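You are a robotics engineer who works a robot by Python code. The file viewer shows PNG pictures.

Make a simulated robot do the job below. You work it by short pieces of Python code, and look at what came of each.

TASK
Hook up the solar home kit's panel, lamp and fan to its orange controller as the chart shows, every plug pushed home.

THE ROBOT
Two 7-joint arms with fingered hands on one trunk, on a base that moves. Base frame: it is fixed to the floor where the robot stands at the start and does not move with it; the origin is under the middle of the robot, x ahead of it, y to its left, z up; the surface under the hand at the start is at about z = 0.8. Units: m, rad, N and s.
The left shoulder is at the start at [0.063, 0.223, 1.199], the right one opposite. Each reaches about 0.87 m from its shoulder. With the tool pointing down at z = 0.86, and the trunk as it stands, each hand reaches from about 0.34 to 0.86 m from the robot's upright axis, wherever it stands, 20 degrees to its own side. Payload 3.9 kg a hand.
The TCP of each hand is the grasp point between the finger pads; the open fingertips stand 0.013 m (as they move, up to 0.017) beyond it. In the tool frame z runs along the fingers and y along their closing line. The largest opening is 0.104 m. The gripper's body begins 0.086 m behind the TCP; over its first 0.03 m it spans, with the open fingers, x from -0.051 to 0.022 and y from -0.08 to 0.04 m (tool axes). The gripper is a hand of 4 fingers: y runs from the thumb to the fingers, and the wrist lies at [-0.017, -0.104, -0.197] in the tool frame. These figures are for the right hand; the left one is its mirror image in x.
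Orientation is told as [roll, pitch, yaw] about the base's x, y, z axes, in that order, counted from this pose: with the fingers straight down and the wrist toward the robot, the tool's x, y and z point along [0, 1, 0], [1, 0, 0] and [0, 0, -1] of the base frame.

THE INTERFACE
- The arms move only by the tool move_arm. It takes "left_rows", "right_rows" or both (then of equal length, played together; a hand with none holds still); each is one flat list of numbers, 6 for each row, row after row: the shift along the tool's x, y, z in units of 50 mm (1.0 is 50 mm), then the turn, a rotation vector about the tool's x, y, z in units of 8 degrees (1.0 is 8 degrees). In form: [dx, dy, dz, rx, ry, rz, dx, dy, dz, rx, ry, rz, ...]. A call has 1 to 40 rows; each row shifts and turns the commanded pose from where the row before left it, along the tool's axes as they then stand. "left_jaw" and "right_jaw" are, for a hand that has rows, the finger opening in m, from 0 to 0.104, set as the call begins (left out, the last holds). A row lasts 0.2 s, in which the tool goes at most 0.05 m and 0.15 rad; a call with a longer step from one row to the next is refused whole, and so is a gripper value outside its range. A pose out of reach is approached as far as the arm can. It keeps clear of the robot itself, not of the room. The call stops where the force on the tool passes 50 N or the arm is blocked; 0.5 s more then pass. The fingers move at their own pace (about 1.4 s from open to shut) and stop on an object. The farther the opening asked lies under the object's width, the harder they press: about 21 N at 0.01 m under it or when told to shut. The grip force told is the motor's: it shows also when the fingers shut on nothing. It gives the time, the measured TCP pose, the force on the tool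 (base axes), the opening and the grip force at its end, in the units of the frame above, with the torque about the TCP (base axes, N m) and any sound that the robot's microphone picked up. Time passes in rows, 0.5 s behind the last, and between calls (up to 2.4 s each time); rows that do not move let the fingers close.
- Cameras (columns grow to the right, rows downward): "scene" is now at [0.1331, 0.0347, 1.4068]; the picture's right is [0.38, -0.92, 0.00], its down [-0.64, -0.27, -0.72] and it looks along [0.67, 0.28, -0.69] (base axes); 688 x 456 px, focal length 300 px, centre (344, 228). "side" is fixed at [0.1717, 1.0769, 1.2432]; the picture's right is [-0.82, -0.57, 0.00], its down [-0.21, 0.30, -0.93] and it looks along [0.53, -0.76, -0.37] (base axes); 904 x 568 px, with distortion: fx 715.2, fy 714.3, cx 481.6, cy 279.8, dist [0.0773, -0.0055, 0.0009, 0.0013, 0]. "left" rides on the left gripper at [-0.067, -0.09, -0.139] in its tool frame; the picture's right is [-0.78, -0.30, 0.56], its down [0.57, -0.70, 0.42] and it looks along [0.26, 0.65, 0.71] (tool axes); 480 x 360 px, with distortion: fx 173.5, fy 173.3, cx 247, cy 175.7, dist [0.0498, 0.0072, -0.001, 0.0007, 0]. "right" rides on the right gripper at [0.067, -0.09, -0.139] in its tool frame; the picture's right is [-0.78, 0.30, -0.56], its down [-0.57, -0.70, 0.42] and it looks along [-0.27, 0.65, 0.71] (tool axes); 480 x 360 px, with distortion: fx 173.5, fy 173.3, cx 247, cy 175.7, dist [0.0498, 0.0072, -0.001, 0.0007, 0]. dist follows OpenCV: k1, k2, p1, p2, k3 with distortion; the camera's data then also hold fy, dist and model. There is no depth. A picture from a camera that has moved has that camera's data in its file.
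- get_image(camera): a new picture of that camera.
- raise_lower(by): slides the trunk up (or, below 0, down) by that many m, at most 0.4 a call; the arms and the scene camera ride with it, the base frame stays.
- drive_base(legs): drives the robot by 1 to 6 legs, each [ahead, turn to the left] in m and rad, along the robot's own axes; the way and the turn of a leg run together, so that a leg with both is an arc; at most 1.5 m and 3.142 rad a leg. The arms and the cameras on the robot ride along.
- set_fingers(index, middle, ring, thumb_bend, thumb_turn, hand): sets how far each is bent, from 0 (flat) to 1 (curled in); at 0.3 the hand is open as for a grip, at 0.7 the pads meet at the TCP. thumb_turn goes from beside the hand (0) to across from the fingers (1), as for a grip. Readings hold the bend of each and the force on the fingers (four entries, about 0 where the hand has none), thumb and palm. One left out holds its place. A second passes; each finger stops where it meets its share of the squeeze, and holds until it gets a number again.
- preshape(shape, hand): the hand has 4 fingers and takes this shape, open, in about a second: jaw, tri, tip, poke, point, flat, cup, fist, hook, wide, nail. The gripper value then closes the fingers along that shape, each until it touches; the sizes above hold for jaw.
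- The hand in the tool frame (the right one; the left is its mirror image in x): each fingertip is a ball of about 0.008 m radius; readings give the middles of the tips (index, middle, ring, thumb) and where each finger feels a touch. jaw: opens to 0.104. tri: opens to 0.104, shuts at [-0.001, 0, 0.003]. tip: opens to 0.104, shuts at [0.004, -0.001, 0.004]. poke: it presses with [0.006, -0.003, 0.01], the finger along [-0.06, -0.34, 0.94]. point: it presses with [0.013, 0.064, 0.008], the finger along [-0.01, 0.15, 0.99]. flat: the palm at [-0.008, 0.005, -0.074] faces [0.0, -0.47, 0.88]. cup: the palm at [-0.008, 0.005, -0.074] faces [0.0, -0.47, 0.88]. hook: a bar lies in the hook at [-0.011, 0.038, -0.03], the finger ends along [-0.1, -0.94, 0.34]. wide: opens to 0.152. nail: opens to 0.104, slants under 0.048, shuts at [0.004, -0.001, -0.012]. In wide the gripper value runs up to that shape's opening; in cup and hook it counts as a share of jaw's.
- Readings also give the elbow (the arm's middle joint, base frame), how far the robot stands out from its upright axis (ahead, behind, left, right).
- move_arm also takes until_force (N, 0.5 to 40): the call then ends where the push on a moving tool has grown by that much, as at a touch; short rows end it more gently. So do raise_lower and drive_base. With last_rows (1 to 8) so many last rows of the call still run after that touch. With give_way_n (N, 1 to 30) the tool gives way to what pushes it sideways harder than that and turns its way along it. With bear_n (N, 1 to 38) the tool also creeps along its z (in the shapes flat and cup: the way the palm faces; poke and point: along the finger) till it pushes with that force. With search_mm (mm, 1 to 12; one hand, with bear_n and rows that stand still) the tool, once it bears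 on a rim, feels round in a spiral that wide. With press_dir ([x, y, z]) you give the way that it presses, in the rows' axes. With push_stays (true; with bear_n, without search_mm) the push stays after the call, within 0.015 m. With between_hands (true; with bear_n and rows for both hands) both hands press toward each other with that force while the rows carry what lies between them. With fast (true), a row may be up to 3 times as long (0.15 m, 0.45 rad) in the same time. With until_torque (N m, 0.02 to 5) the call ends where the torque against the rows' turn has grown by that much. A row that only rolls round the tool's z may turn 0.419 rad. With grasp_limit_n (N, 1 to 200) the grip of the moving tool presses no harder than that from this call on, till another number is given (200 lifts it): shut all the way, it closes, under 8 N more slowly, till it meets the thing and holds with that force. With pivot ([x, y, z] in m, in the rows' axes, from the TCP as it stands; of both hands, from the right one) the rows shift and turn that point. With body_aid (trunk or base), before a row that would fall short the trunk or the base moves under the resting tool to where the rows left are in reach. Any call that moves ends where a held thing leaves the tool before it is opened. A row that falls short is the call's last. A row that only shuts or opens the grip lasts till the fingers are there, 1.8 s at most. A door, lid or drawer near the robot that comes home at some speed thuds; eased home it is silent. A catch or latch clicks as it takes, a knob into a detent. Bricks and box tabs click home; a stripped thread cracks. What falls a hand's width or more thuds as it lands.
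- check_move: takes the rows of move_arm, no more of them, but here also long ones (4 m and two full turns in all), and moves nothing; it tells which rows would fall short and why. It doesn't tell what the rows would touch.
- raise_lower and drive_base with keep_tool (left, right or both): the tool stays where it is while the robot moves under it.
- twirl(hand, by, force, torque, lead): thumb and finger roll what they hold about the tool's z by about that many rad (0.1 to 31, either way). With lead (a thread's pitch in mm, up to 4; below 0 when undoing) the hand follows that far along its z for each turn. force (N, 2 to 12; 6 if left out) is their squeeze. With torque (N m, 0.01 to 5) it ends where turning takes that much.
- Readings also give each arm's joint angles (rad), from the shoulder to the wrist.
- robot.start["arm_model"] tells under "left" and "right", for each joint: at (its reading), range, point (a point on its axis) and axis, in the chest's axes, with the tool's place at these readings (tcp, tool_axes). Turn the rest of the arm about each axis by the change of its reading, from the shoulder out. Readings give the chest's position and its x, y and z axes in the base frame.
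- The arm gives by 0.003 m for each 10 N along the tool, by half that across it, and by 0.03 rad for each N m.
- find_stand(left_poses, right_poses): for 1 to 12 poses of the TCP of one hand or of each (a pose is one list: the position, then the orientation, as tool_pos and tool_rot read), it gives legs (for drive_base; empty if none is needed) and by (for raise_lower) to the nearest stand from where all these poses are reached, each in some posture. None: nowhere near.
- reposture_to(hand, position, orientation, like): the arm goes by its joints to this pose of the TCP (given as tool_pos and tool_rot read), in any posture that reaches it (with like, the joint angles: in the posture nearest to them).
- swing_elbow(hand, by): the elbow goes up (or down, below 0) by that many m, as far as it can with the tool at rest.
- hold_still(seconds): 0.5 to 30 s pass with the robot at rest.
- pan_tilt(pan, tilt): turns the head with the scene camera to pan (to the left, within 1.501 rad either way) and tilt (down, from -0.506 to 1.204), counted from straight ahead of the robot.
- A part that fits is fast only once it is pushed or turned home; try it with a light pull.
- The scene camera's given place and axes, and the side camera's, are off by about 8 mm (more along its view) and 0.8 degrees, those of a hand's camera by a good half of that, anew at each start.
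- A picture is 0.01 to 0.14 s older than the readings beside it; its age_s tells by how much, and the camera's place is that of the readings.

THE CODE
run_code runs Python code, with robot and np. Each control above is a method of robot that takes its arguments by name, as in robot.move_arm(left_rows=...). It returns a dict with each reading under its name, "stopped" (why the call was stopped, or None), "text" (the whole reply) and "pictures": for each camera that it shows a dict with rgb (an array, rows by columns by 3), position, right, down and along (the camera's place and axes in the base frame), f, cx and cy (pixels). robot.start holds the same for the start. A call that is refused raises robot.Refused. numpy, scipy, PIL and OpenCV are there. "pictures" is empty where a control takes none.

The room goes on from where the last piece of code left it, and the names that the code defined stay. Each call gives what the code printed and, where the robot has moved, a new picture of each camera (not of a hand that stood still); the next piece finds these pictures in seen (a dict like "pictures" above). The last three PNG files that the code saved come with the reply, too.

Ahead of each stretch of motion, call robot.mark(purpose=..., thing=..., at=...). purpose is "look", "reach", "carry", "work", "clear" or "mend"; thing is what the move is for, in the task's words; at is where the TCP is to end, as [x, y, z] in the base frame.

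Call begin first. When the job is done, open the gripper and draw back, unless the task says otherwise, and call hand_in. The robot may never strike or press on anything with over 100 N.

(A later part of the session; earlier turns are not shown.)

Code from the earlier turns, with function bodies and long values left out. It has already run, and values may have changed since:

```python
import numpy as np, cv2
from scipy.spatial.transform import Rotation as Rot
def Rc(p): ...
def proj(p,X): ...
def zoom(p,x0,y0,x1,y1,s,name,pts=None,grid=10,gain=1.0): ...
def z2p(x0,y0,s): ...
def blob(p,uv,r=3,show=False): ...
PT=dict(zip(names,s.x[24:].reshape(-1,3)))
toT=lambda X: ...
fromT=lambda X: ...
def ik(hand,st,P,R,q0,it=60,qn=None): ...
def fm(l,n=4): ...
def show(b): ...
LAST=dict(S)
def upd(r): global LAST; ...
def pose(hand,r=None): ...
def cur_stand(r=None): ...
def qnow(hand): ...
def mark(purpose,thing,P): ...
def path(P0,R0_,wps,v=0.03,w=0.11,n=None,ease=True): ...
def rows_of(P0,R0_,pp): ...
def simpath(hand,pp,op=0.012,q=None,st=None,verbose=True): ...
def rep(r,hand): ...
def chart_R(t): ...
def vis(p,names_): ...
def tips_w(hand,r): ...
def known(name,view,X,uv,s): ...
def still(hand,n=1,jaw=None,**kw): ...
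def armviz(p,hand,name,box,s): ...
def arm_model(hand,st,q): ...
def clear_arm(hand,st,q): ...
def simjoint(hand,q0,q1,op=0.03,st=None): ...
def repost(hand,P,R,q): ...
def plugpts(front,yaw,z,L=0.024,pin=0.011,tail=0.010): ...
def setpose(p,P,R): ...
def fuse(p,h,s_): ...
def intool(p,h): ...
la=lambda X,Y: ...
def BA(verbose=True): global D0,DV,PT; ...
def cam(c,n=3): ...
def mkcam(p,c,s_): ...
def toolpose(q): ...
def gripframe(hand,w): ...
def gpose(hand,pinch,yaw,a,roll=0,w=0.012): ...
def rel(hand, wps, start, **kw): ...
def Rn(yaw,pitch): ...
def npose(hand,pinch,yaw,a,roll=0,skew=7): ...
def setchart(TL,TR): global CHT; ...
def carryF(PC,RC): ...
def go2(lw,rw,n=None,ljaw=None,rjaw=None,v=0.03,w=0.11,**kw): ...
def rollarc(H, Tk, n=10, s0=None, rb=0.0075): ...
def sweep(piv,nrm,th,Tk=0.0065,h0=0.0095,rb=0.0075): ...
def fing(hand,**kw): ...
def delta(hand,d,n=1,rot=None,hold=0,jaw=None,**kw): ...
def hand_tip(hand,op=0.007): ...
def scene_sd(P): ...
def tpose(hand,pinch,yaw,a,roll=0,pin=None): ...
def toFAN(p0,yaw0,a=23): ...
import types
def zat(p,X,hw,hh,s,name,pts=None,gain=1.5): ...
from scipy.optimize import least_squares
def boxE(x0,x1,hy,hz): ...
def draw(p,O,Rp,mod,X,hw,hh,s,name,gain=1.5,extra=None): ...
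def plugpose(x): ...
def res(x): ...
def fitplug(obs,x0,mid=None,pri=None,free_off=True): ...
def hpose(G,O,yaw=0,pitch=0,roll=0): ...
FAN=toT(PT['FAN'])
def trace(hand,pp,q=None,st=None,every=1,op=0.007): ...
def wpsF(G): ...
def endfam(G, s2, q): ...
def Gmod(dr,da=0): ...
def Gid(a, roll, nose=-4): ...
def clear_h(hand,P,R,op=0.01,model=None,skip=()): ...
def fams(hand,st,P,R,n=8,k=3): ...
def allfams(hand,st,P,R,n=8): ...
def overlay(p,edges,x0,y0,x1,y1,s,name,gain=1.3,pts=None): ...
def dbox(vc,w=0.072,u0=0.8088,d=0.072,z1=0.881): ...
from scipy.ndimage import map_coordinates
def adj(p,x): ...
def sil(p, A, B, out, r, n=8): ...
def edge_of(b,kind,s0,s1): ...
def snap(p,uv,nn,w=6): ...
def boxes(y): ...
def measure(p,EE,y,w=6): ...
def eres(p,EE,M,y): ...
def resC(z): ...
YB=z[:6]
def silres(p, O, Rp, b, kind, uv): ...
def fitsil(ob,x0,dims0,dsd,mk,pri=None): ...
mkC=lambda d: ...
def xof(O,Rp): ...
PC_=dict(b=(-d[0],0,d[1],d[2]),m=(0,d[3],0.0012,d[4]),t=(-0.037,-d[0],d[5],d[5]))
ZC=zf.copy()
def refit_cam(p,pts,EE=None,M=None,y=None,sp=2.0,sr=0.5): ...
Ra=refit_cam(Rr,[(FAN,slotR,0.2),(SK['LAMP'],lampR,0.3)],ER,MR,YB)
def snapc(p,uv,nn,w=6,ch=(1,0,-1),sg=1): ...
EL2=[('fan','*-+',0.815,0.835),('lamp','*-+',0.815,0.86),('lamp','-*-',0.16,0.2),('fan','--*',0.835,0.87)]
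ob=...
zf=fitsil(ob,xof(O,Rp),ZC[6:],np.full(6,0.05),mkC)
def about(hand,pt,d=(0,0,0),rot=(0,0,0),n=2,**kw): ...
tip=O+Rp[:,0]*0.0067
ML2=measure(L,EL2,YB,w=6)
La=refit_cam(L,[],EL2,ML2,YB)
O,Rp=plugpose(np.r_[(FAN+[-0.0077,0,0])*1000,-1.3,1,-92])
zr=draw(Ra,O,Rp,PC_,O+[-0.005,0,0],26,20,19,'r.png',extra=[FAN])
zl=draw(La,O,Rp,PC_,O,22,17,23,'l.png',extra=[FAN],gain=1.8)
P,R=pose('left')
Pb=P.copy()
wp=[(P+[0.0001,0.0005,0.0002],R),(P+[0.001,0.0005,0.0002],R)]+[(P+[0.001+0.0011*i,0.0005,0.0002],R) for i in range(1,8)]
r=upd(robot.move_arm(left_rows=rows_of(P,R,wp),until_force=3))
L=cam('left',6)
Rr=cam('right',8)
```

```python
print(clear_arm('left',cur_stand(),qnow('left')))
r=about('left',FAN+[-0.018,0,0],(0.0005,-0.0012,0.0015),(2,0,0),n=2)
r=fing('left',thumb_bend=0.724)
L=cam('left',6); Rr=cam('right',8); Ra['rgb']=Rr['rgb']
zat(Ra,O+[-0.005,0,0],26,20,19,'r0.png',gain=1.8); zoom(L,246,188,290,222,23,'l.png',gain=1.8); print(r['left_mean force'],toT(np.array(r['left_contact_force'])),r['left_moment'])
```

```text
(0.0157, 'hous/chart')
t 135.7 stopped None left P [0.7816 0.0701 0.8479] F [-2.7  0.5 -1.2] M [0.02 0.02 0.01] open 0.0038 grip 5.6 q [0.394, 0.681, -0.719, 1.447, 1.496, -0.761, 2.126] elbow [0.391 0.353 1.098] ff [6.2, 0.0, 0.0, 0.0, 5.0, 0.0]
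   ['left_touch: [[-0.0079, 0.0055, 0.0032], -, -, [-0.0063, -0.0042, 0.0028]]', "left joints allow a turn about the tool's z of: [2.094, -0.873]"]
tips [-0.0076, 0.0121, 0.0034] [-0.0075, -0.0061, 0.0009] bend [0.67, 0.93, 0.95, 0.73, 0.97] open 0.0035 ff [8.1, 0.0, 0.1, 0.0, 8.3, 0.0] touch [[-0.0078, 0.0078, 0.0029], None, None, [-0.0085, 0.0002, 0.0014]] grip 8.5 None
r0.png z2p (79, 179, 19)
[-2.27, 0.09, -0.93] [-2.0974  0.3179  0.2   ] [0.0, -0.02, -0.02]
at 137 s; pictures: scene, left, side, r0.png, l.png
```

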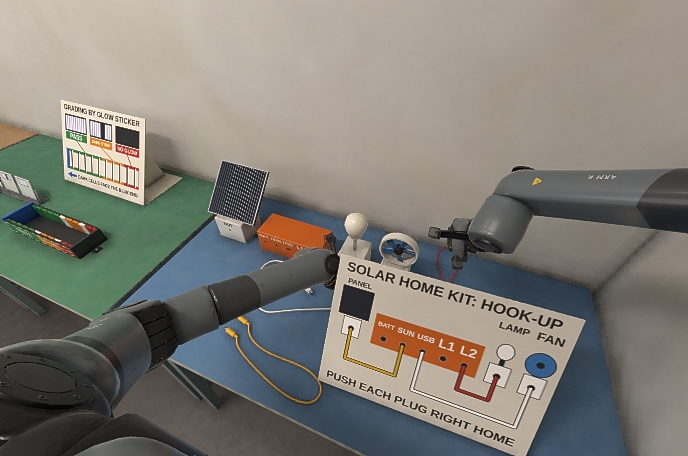

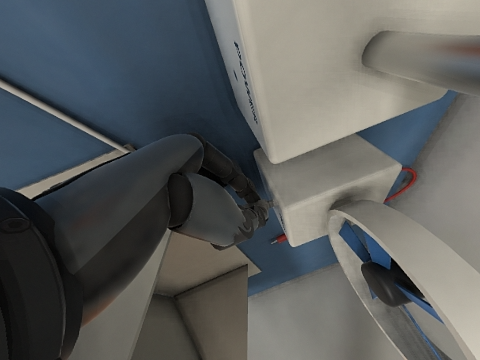

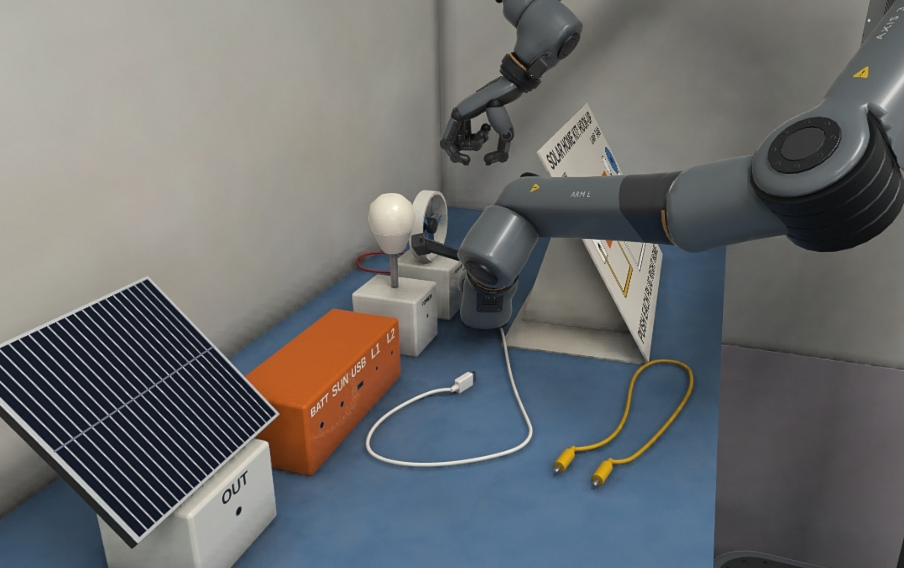

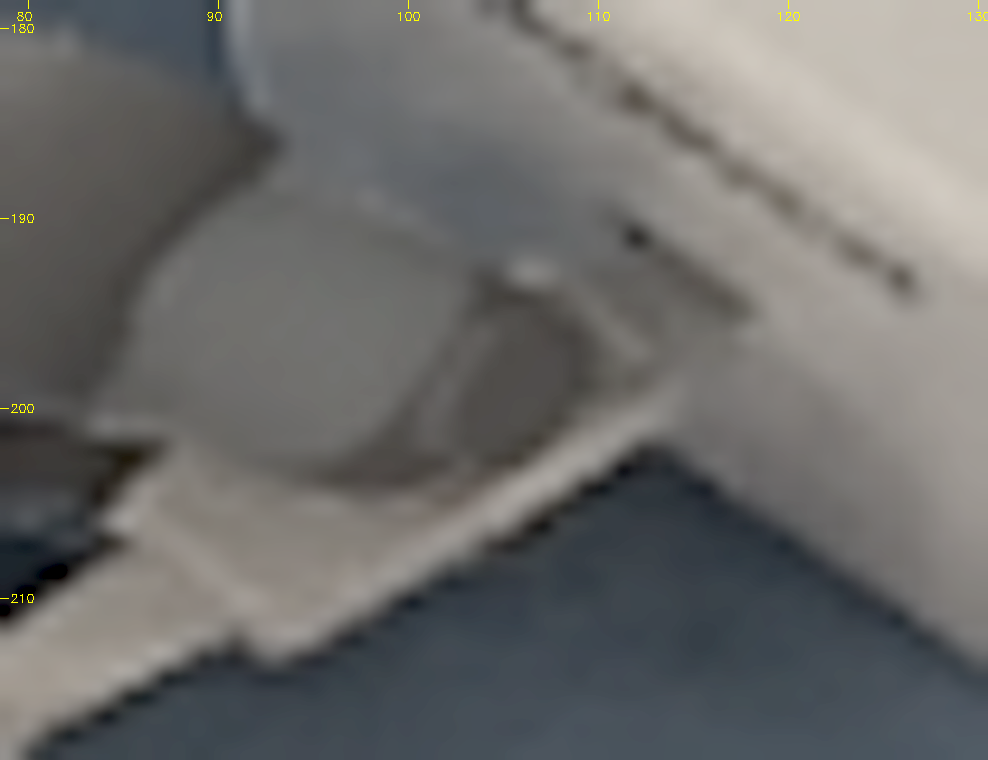

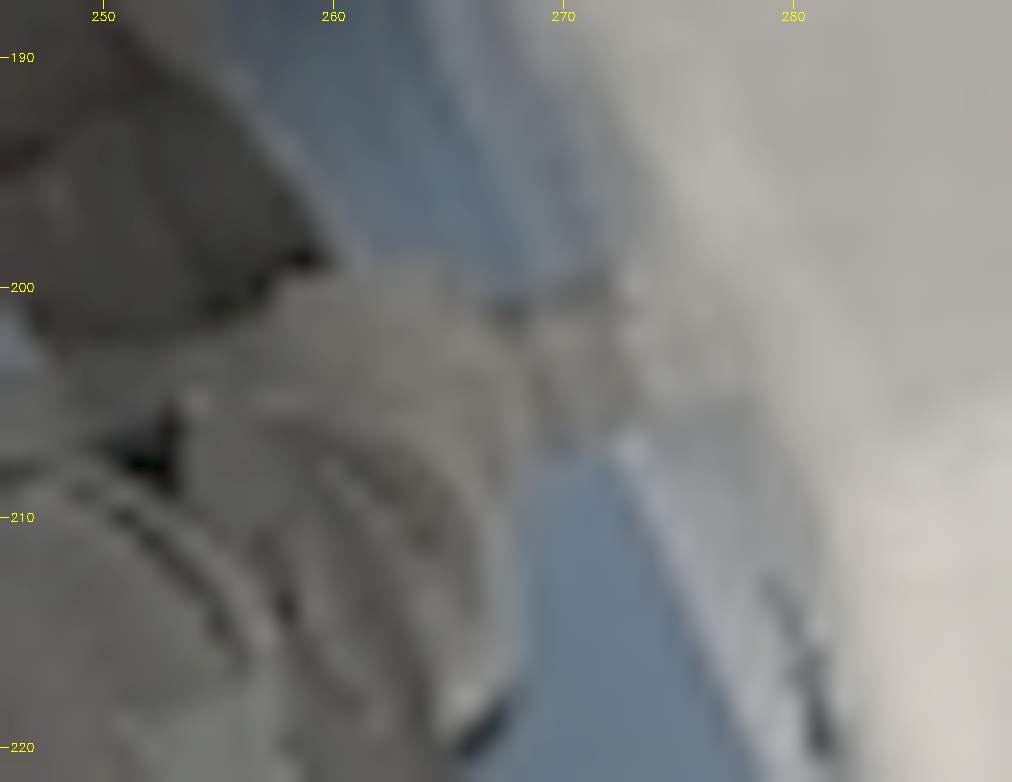

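```python
P,R=pose('left'); Pb=P.copy()
Rm=Rot.from_rotvec(np.radians([1.0,4,0])).as_matrix(); Pe=FAN+Rm@(P-FAN)+[0,-0.002,0]
pp=path(P,R,[(Pe,Rm@R)],n=3,ease=False); simpath('left',pp,0.003)
r=upd(robot.move_arm(left_rows=rows_of(P,R,pp)+[0.]*6*5,bear_n=6,press_dir=[float(t) for t in R.T@[1,0,0]])); rep(r,'left'); print((pose('left')[0]-Pb)*1000,toT(np.array(r['left_mean force'])))
L=cam('left',6); Rr=cam('right',8); Ra['rgb']=Rr['rgb']
zat(Ra,O+[-0.005,0,0],26,20,19,'r0.png',gain=1.8); zoom(L,246,188,290,222,23,'l.png',gain=1.8);
```

```text
left rows 3 fail 0 arm (0.0019, 'hous/chart', 2) hand (0.009396451932578051, 'thumb', 'fan', 2) margin 0.80 q [ 0.42  0.69 -0.74  1.45  1.49 -0.81  2.2 ] elbow [0.399 0.353 1.102]
t 138.7 stopped None left P [0.7828 0.0678 0.8487] F [-5.6  1.4  0.7] M [0.   0.01 0.  ] open 0.0035 grip 8.6 q [0.433, 0.681, -0.737, 1.435, 1.487, -0.82, 2.203] elbow [0.402 0.35  1.102] ff [8.4, 0.1, 0.0, 0.1, 9.6, 0.0]
   ['left_mean force: [-5.25, 0.33, 0.48]', 'left_touch: [[-0.0081, 0.0086, 0.0032], -, -, [-0.008, 0.0011, 0.0017]]', 'right_mean force: [-0.04, 0.14, 0.39]', "left joints allow a turn about the tool's z of: [2.269, -0.873]"]
[ 0.7456 -1.6864  1.8   ] [-4.9321  1.829   0.48  ]
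r0.png z2p (79, 179, 19)
at 139 s; pictures: scene, left, side, r0.png, l.png
```

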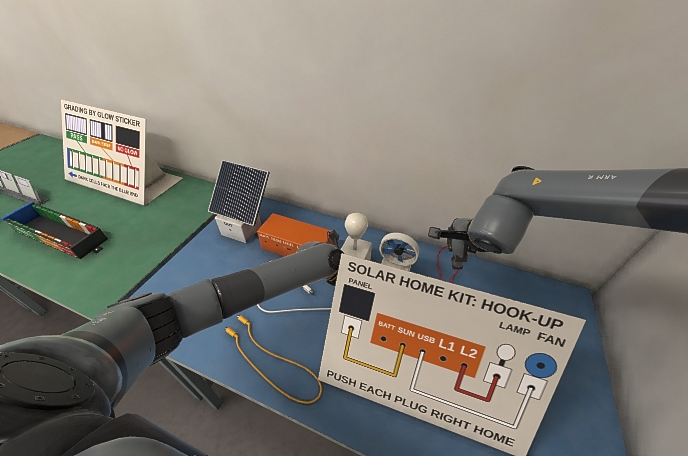

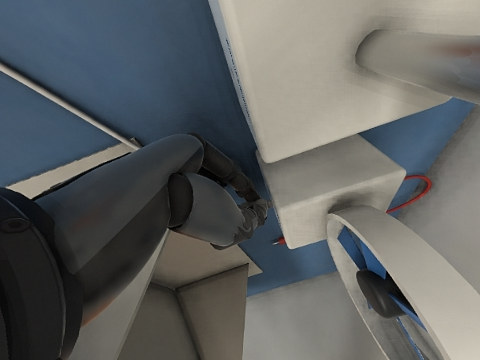

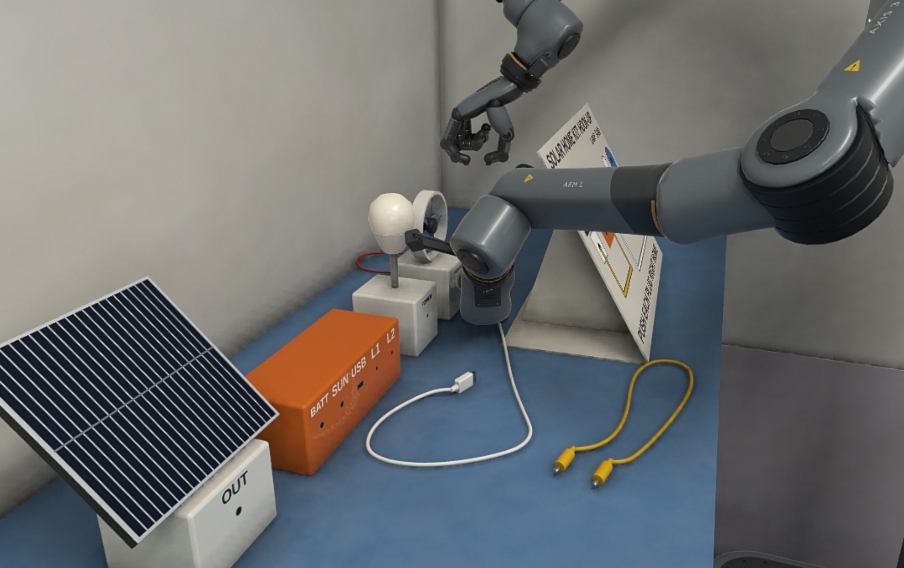

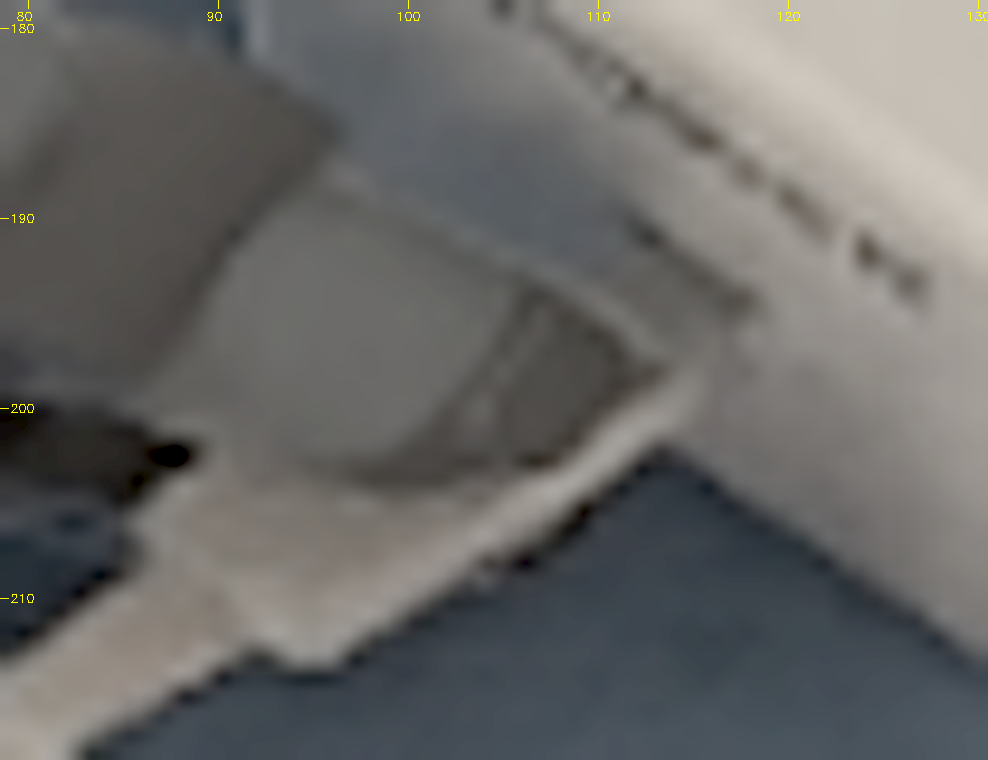

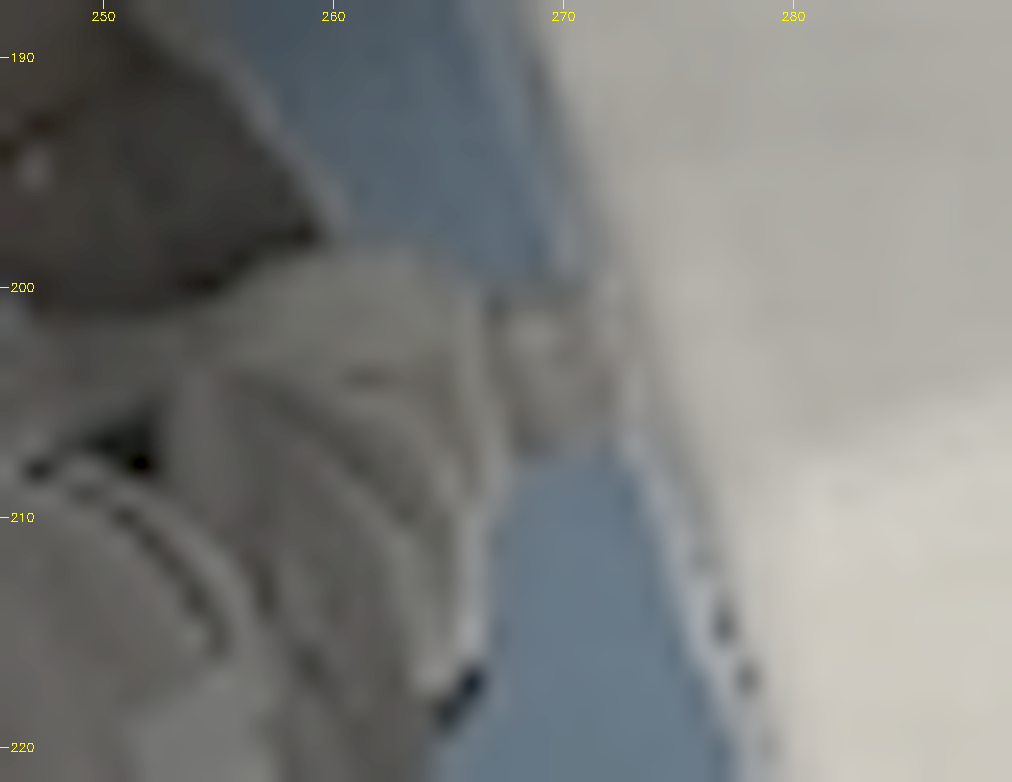

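```python
def hand_tipj(hand,op=0.005):
    p=hand_tip('right',op); t=p['thumb'].copy(); t[:,0]-=0.007*np.clip((t[:,2]+0.095)/0.098,0,1); p['thumb']=t
    if hand=='left':
        for k in p: p[k]=p[k]*[-1,1,1,1]
    return p
def Gjaw(a,back=0.018,off=0.0035,skew=18,roll=2):
    Rm=np.array([[-1,0,0],[0,1,0],[0,0,-1.]])@Rot.from_euler('z',np.radians(-skew)).as_matrix()@Rot.from_euler('x',np.radians(-roll)).as_matrix()@Rot.from_euler('y',np.radians(a)).as_matrix()
    return np.array([-0.0037,0.0,0.0035])-Rm@np.array([-back,0,off]),Rm
print(Gjaw(20)[1])
st=cur_stand()
for skew in(12,18,24):
  for a in(15,20,25,30,35):
    G=Gjaw(a,skew=skew); out=[]
    Pq,Rq=hpose(G,FAN+[-0.010,0,0],0,0,-90); Ph,Rh=hpose(G,FAN,0,0,-90)
    q,ok=ik('left',st,Pq,Rq,[0.45,0.7,-0.75,1.4,1.6,-0.8,2.1])
    print(skew,a,ok,np.round(q,1),clear_arm('left',st,q),fm(clear_h('left',Ph,Rh,0.004,hand_tipj),6),np.round(Ph+Rh@[-0.067,-0.09,-0.139],3))
```

```text
[[-0.89   -0.3088 -0.3354]
 [-0.3017  0.9505 -0.0745]
 [ 0.3418  0.0349 -0.9391]]
12 15 True [ 0.5  0.6 -0.7  1.2  1.8 -1.   2. ] (0.0506, 'fore/chart') index/fan 8 index/table 9 curl/table 10 thumb/fan 11 palm/table 13 cam/lamp 15 [0.832 0.226 0.926]
12 20 True [ 0.5  0.7 -0.7  1.3  1.7 -0.9  2.1] (0.036, 'hous/chart') index/fan 8 index/table 9 curl/table 10 thumb/fan 11 palm/table 13 curl/foot 15 [0.819 0.229 0.926]
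12 25 True [ 0.4  0.7 -0.7  1.4  1.7 -0.8  2.2] (0.02, 'hous/chart') index/fan 8 index/table 9 curl/table 10 thumb/fan 11 palm/table 13 curl/foot 14 [0.805 0.231 0.926]
12 30 True [ 0.4  0.7 -0.7  1.5  1.6 -0.7  2.3] (0.004, 'hous/chart') index/fan 8 index/table 9 curl/table 10 curl/foot 10 thumb/fan 11 palm/table 13 [0.791 0.231 0.926]
12 35 True [ 0.3  0.7 -0.8  1.5  1.5 -0.6  2.5] (-0.0111, 'hous/chart') curl/foot 7 index/fan 8 index/table 9 curl/table 10 thumb/fan 11 palm/table 13 [0.777 0.23  0.926]
18 15 True [ 0.6  0.6 -0.7  1.2  1.8 -1.1  2. ] (0.0529, 'hous/lamp') index/fan 9 index/table 9 thumb/fan 10 curl/table 12 palm/table 13 thumb/lamp 16 [0.839 0.228 0.917]
18 20 True [ 0.5  0.7 -0.7  1.3  1.8 -1.   2.1] (0.048, 'hous/chart') index/fan 9 index/table 9 thumb/fan 10 curl/table 12 palm/table 13 curl/foot 19 [0.826 0.231 0.917]
18 25 True [ 0.4  0.7 -0.7  1.3  1.7 -0.9  2.2] (0.0322, 'hous/chart') index/fan 9 index/table 9 thumb/fan 10 curl/table 12 palm/table 13 curl/foot 15 [0.811 0.234 0.917]
18 30 True [ 0.4  0.7 -0.7  1.4  1.7 -0.8  2.3] (0.0162, 'hous/chart') index/fan 9 index/table 9 thumb/fan 10 curl/foot 11 curl/table 12 palm/table 13 [0.797 0.235 0.917]
18 35 True [ 0.4  0.7 -0.7  1.5  1.6 -0.7  2.5] (0.0002, 'hous/chart') curl/foot 8 index/fan 9 index/table 9 thumb/fan 10 curl/table 12 palm/table 13 [0.782 0.235 0.917]
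24 15 True [ 0.6  0.6 -0.7  1.1  1.9 -1.2  2. ] (0.042, 'hous/lamp') thumb/fan 9 index/table 10 index/fan 10 thumb/lamp 13 palm/table 13 palm/lamp 13 [0.846 0.23  0.907]
24 20 True [ 0.5  0.6 -0.7  1.2  1.9 -1.1  2.1] (0.0571, 'fore/chart') thumb/fan 9 index/table 10 index/fan 10 palm/table 13 curl/table 15 cam/lamp 15 [0.831 0.234 0.907]
24 25 True [ 0.5  0.7 -0.7  1.3  1.8 -1.   2.2] (0.0453, 'hous/chart') thumb/fan 9 index/table 10 index/fan 10 palm/table 13 curl/table 15 curl/foot 15 [0.817 0.237 0.907]
24 30 True [ 0.4  0.7 -0.7  1.4  1.8 -0.9  2.3] (0.0295, 'hous/chart') thumb/fan 9 index/table 10 index/fan 10 curl/foot 12 palm/table 13 curl/table 15 [0.802 0.239 0.907]
24 35 True [ 0.4  0.7 -0.7  1.5  1.7 -0.8  2.5] (0.0133, 'hous/chart') thumb/fan 9 index/table 10 index/fan 10 curl/foot 11 palm/table 13 curl/table 15 [0.788 0.239 0.907]
at 139 s; pictures: none, as the robot has not moved
```

```python
P,R=pose('left'); O,Rp=plugpose(np.r_[(FAN+[-0.0052,0,0])*1000,-3,2,-99]); GC=(R.T@(O-P),R.T@Rp); print(*GC)
wb=[hpose(GC,FAN+[-0.012,0.001,0.001],-7,2,-102),hpose(GC,[0.790,0.11,0.86],-9,0,-100),hpose(GC,[0.765,0.17,0.875],-18,0,-90),hpose(GC,[0.715,0.225,0.875],-50,0,-52),hpose(GC,[0.655,0.25,0.845],-88,0,-10),hpose(GC,[0.648,0.255,0.813],-92,0,0)]
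pp=path(P,R,wb); trace('left',pp,every=2,op=0.003)
```

```text
[-0.0189  0.0008  0.009 ] [[-0.9097 -0.0228 -0.4145]
 [-0.1343  0.961   0.2418]
 [ 0.3928  0.2757 -0.8773]]
0 True [ 0.43  0.68 -0.72  1.41  1.55 -0.85  2.13] (0.0117, 'hous/chart') thumb/fan 12 index/fan 14 curl/table 16 [0.4  0.35 1.1 ]
2 True [ 0.43  0.74 -0.67  1.4   1.65 -0.97  2.02] (0.0445, 'hous/chart') thumb/fan 21 index/fan 23 index/table 27 [0.4  0.37 1.11]
4 True [ 0.43  0.87 -0.67  1.47  1.64 -1.08  1.96] (0.0733, 'hous/chart') thumb/lamp 39 index/lamp 40 index/table 45 [0.39 0.39 1.14]
6 True [ 0.43  0.96 -0.69  1.55  1.57 -1.11  1.89] (0.0816, 'hous/chart') index/ctl 50 index/lamp 51 palm/ctl 52 [0.38 0.41 1.16]
8 True [ 0.43  1.03 -0.73  1.64  1.45 -1.1   1.84] (0.0752, 'hous/chart') index/ctl 53 palm/ctl 57 index/lamp 58 [0.38 0.42 1.17]
10 True [ 0.41  1.09 -0.77  1.73  1.32 -1.08  1.8 ] (0.0711, 'hous/chart') index/ctl 59 index/table 62 palm/ctl 64 [0.37 0.43 1.18]
12 True [ 0.39  1.15 -0.81  1.82  1.17 -1.05  1.76] (0.0727, 'hous/chart') index/table 62 index/ctl 68 curl/table 71 [0.36 0.44 1.19]
14 True [ 0.34  1.21 -0.83  1.9   0.99 -0.96  1.72] (0.085, 'hous/chart') index/table 60 thumb/table 69 curl/table 71 [0.35 0.45 1.2 ]
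16 True [ 0.24  1.26 -0.85  1.96  0.79 -0.8   1.69] (0.1051, 'hous/chart') index/table 54 thumb/table 61 cam/chart 63 [0.32 0.46 1.2 ]
18 True [ 0.13  1.29 -0.84  1.98  0.56 -0.64  1.67] (0.1274, 'hous/chart') index/table 49 thumb/table 53 curl/table 62 [0.3  0.46 1.21]
20 True [-0.01  1.27 -0.79  1.95  0.29 -0.48  1.67] (0.1503, 'hous/chart') index/table 43 thumb/table 45 curl/table 59 [0.27 0.47 1.2 ]
22 True [-0.17  1.2  -0.68  1.88  0.01 -0.31  1.64] (0.1274, 'hous/table') thumb/table 34 index/table 35 curl/table 54 [0.24 0.46 1.18]
24 True [-0.32  0.95 -0.5   1.73 -0.25 -0.08  1.54] (0.0771, 'hous/table') thumb/table 10 index/table 14 curl/table 30 [0.2  0.42 1.13]
25 True [-0.34  0.88 -0.46  1.68 -0.28 -0.02  1.5 ] (0.0636, 'hous/table') thumb/table 1 index/table 6 curl/table 21 [0.19 0.41 1.12]
at 139 s; pictures: none, as the robot has not moved
```

```python
wb[-2]=hpose(GC,[0.655,0.25,0.845],-90,0,-18); wb[-1]=hpose(GC,[0.648,0.255,0.8125],-96,0,-12)
pp=[wb[0]]+path(*wb[0],wb[1:]); q=trace('left',pp,every=6,op=0.003)
mark('mend','white lead, small plug',wb[-1][0])
r=upd(robot.move_arm(left_rows=rows_of(P,R,pp))); rep(r,'left')
P,R=pose('left'); O=P+R@GC[0]; Rp=R@GC[1]
L=cam('left',6); D=cam('side',4); Sc=cam('scene',6)
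zl=draw(L,O,Rp,PC_,O,25,20,20,'l.png'); zd=draw(D,O,Rp,PC_,O,45,35,11,'d.png'); zs=draw(Sc,O,Rp,PC_,O,25,22,18,'s.png')
```

```text
0 True [ 0.44  0.67 -0.7   1.37  1.62 -0.89  2.03] (0.0234, 'hous/chart') curl/table 14 index/table 15 curl/foot 15 [0.4  0.35 1.1 ]
6 True [ 0.43  0.96 -0.69  1.54  1.58 -1.11  1.89] (0.082, 'hous/chart') index/ctl 50 index/lamp 51 palm/ctl 52 [0.39 0.41 1.15]
12 True [ 0.4   1.15 -0.81  1.82  1.18 -1.05  1.77] (0.0725, 'hous/chart') index/table 62 index/ctl 67 curl/table 70 [0.36 0.44 1.19]
18 True [ 0.18  1.3  -0.86  1.97  0.72 -0.66  1.54] (0.1236, 'hous/chart') index/table 47 thumb/table 52 curl/table 60 [0.31 0.47 1.21]
24 True [-0.08  1.2  -0.78  1.78  0.24 -0.15  1.34] (0.1085, 'hous/table') thumb/table 3 index/table 4 curl/table 23 [0.26 0.46 1.18]
t 144.2 stopped None left P [0.6503 0.2767 0.8136] F [ 0.5 -0.1  0.4] M [ 0.01  0.03 -0.03] open 0.0035 grip 8.5 q [-0.073, 1.201, -0.778, 1.789, 0.288, -0.168, 1.286] elbow [0.26  0.457 1.181] ff [8.3, 0.1, 0.1, 0.0, 8.3, 0.1]
   ['left_touch: [[-0.0089, 0.0098, 0.003], -, -, [-0.0077, 0.0014, 0.0021]]', "left joints allow a turn about the tool's z of: [6.283, -2.618]"]
l.png z2p (240, 182, 20)
d.png z2p (486, 351, 11)
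s.png z2p (279, 293, 18)
at 144 s; pictures: scene, left, side, l.png, d.png, s.png
```

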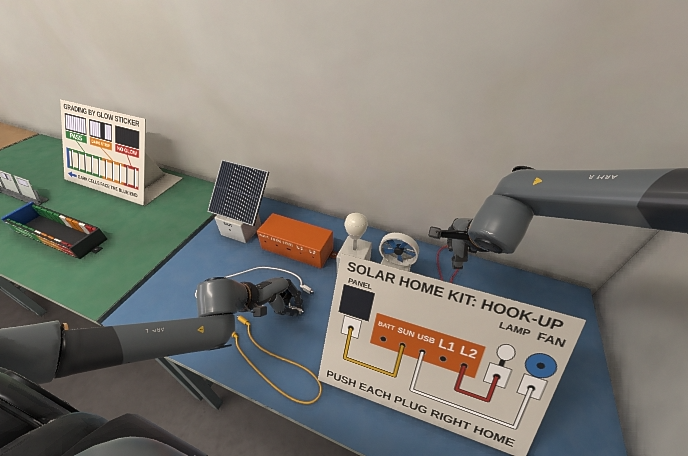

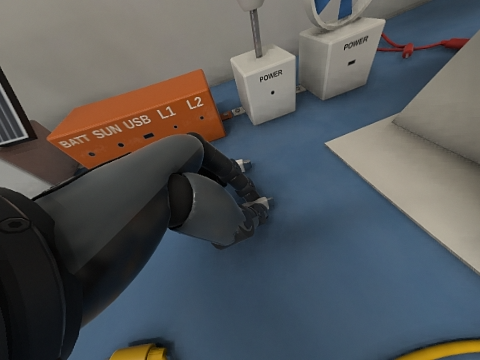

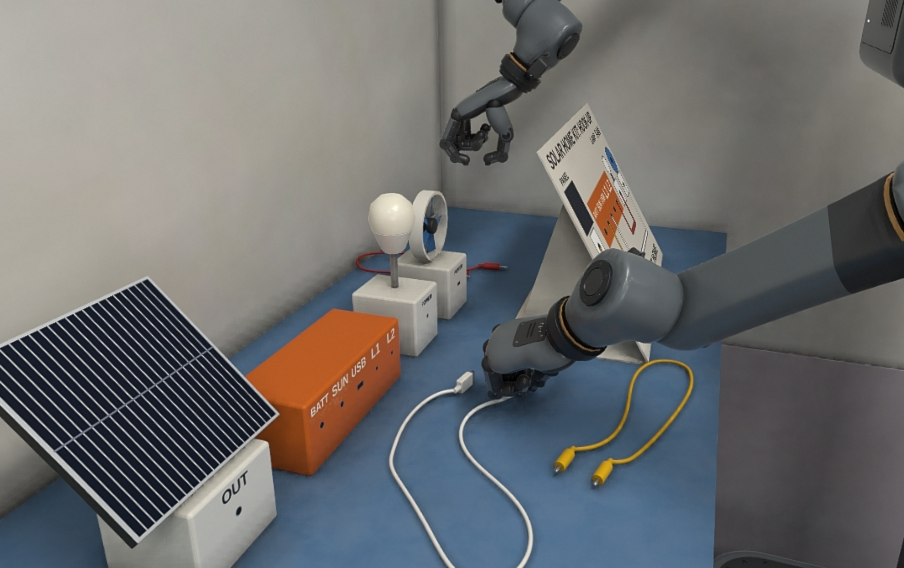

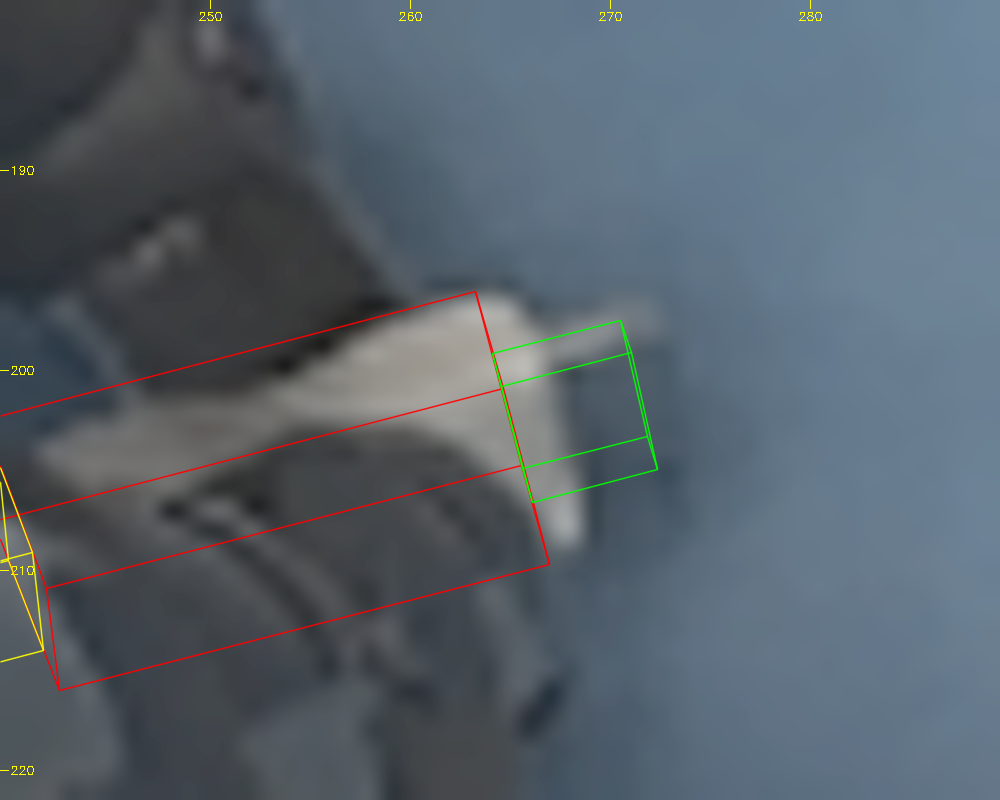

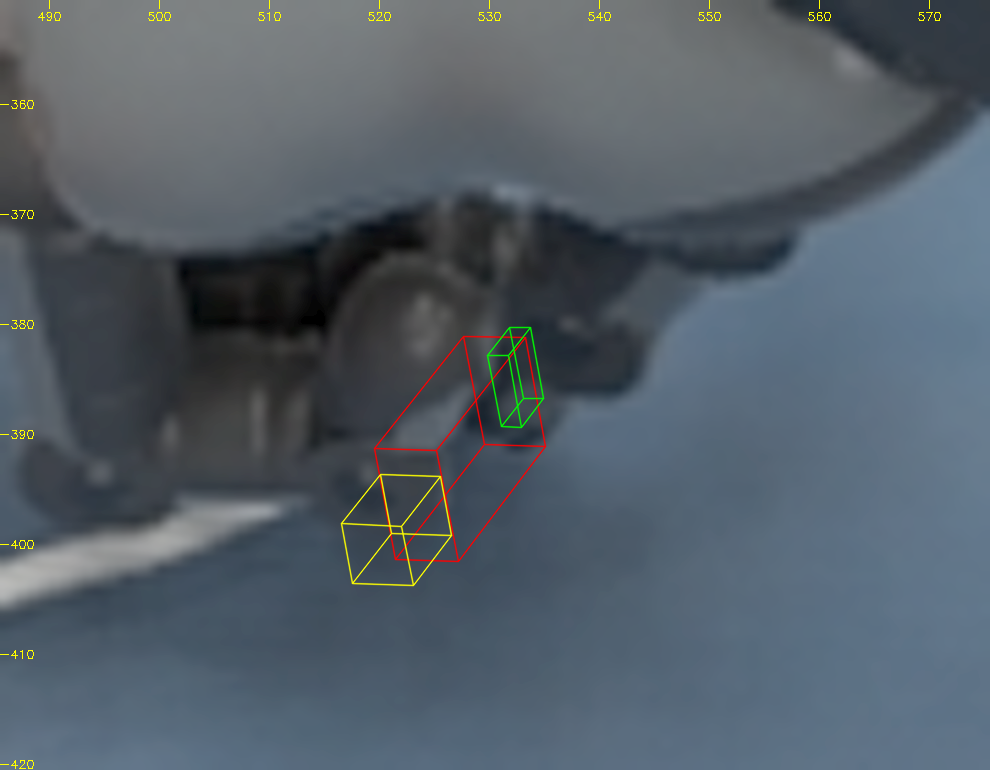

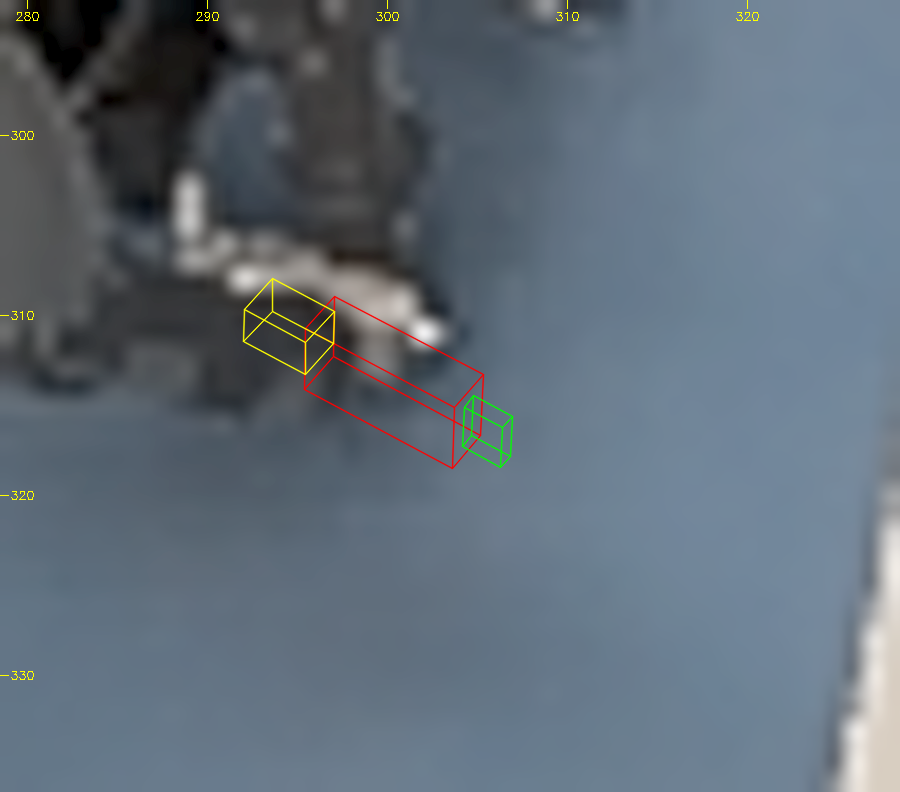

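```python
print(LAST['chest position'],LAST['robot x, y, heading'],LAST['chest axes'],LAST['trunk travel left (down, up)'],toT(Sc['position']),LAST['head pan, tilt'])
for nm,p in(('scene',Sc),('side',D),('left',L)):
    for k in('OUT','BATT','SUN','USB','L1','L2','LAMP','FAN'):
        uv=proj(p,PT[k])
        if 8<uv[0]<p['rgb'].shape[1]-8 and 8<uv[1]<p['rgb'].shape[0]-8:
            try: print(nm,k,np.round(uv,1),np.round(np.array(blob(p,uv,4))-uv,1))
            except Exception as e: print(nm,k,e)
T=toT(tips_w('left',LAST)); print(T)
zat(Sc,O,40,35,12,'s.png',pts=T); zat(D,O,60,45,8,'d.png',pts=T)
```

```text
[0.1888, 0.0274, 1.3039] [0.1856, 0.0294, 0.292] [[0.9573, 0.289, -0.0002], [-0.289, 0.9573, -0.0001], [0.0002, 0.0002, 1.0]] [-0.757, 0.183] [0.3202 0.007  1.5136] [0.394, 0.764]
scene OUT [234.6 232.5] [-1.9  7.6]
scene BATT [269.6 244.1] [-2.4  5.6]
scene SUN [280.9 247.9] [-4.5 -3. ]
scene USB [292.5 251.8] [-4.3 -3. ]
scene L1 [304.4 255.8] [-2.   5.5]
scene L2 [316.6 259.8] [9.  1.8]
scene LAMP [351.9 271.5] [-0.4 -3.3]
scene FAN [393.6 285.3] [-2.8 -6.8]
side OUT [242.4 516.6] [-4.1 -5.9]
side BATT [324.9 429.9] [-3.4 -5.4]
side SUN [344.8 409.2] [-3.2 -5.5]
side USB [363.1 390.3] [-3.2 -5.4]
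side L1 [379.4 373. ] [-3.  -5.2]
side L2 [394.4 357.3] [-2.9 -5.2]
side LAMP [429.7 320.2] [-2.7 -5. ]
side FAN [460.6 287.5] [-2.4 -4.7]
left BATT [ 91.3 151.6] [-0.   2.3]
left SUN [120.  142.7] [0.4 1.8]
left USB [147.5 134. ] [0.6 1.4]
left L1 [174.3 125.1] [0.8 1.4]
left L2 [200.3 116.4] [1. 1.]
left LAMP [270.4  91.8] [1.7 0.4]
left FAN [348.1  62.7] [ 3.  -0.6]
[[0.6645 0.2684 0.8135]
 [0.6448 0.3054 0.8506]
 [0.6417 0.3255 0.8512]
 [0.6462 0.2685 0.8157]]
s.png z2p (264, 280, 12)
d.png z2p (471, 341, 8)
at 144 s; pictures: s.png, d.png
```

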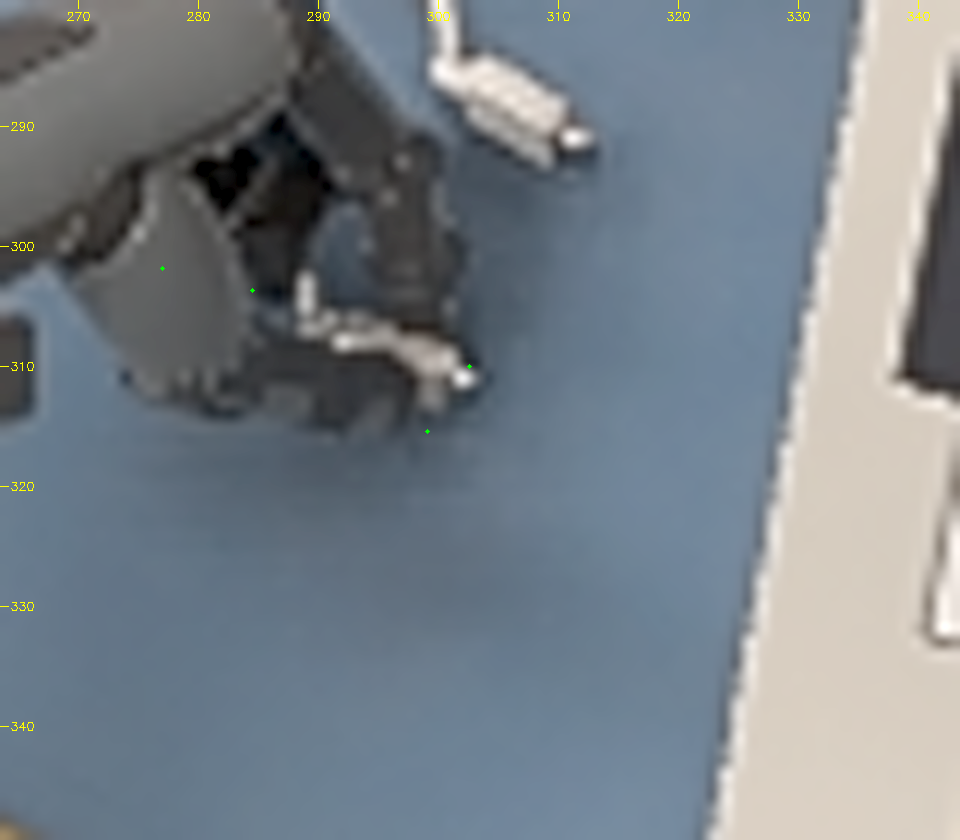

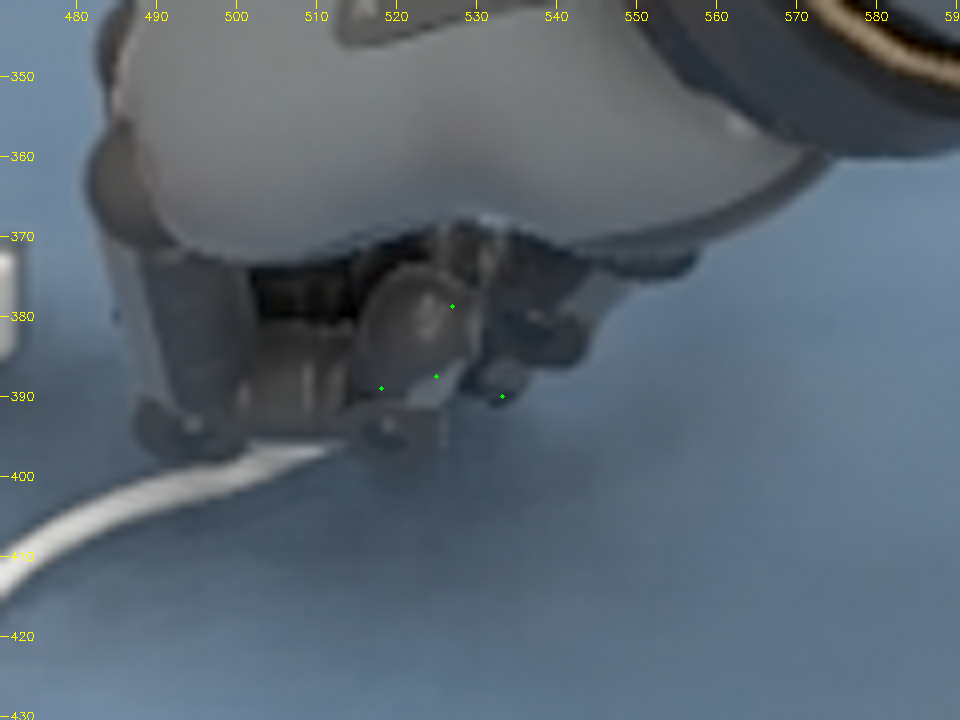

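```python
import linecache
adj2=adj
def adj(p,d):
    q=dict(p); R=Rc(p)@Rot.from_rotvec(d[3:]).as_matrix()
    q['position']=np.array(p['position'])+Rc(p)@d[:3]; q['right'],q['down'],q['along']=R.T
    return q
def refit_cam(p,pts,EE=None,M=None,y=None,sp=2.0,sr=0.5):
    def res(x):
        q=adj2(p,x); o=[(proj(q,fromT(np.array(X)))-np.array(uv))/s for X,uv,s in pts]+[x[:3]/sp,x[3:]/sr]
        if EE: o.append(np.concatenate(eres(q,EE,M,y))/0.7)
        return np.concatenate(o)
    f=least_squares(res,np.zeros(6)); print('cam adj',np.round(f.x,2),'rms',round(float(np.sqrt(np.mean(f.fun**2))),2)); return adj2(p,f.x)
import ast,dis
new=set()
for fn,ent in linecache.cache.items():
    if fn.startswith('code') and fn[4:].isdigit() and int(fn[4:])>=69 and len(ent)>2:
        try: t=ast.parse(''.join(ent[2]))
        except: continue
        def walk(n):
            for c in ast.iter_child_nodes(n):
                if isinstance(c,ast.FunctionDef): new.add(c.name); continue
                if isinstance(c,(ast.Lambda,ast.ListComp,ast.DictComp,ast.GeneratorExp)): continue
                if isinstance(c,ast.Name) and isinstance(c.ctx,ast.Store): new.add(c.id)
                walk(c)
        walk(t)
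def gl(co):
    s={i.argval for i in dis.get_instructions(co) if i.opname=='LOAD_GLOBAL'}
    for c in co.co_consts:
        if hasattr(c,'co_code'): s|=gl(c)
    return s
for k,f_ in list(globals().items()):
    if isinstance(f_,types.FunctionType) and f_.__code__.co_filename[4:].isdigit() and int(f_.__code__.co_filename[4:])<69:
        hit=gl(f_.__code__)&new
        if hit: print(k,hit)
L=cam('left',6); D=cam('side',4); Sc=cam('scene',6)
for nm,p in(('scene',Sc),('side',D),('left',L)):
    for k in('SUN','USB','L2','LAMP','FAN'):
        uv=proj(p,PT[k]); print(nm,k,np.round(np.array(blob(p,uv,3))-uv,1),end='; ')
zl=draw(L,O,Rp,PC_,O,25,20,20,'l.png'); zs=draw(Sc,O,Rp,PC_,O,25,22,18,'s.png')
```

```text
clear_hand {'hand_model'}
rep {'S'}
BA {'adj'}
mkcam {'adj'}
scene SUN [-0.   0.1]; scene USB [ 0.1 -0. ]; scene L2 [0.1 0.2]; scene LAMP [ 3.1 -0. ]; scene FAN [ 1.1 -3.1]; side SUN [ 0.1 -0. ]; side USB [-0.1 -0. ]; side L2 [-0.1 -0. ]; side LAMP [-0.1 -0. ]; side FAN [0.1 0. ]; left SUN [ 0.2 -0. ]; left USB [-0.1 -0.1]; left L2 [-0.1  0. ]; left LAMP [-0.3  0.3]; left FAN [-0.3  0.5]; l.png z2p (243, 185, 20)
s.png z2p (275, 291, 18)
at 144 s; pictures: l.png, s.png
```

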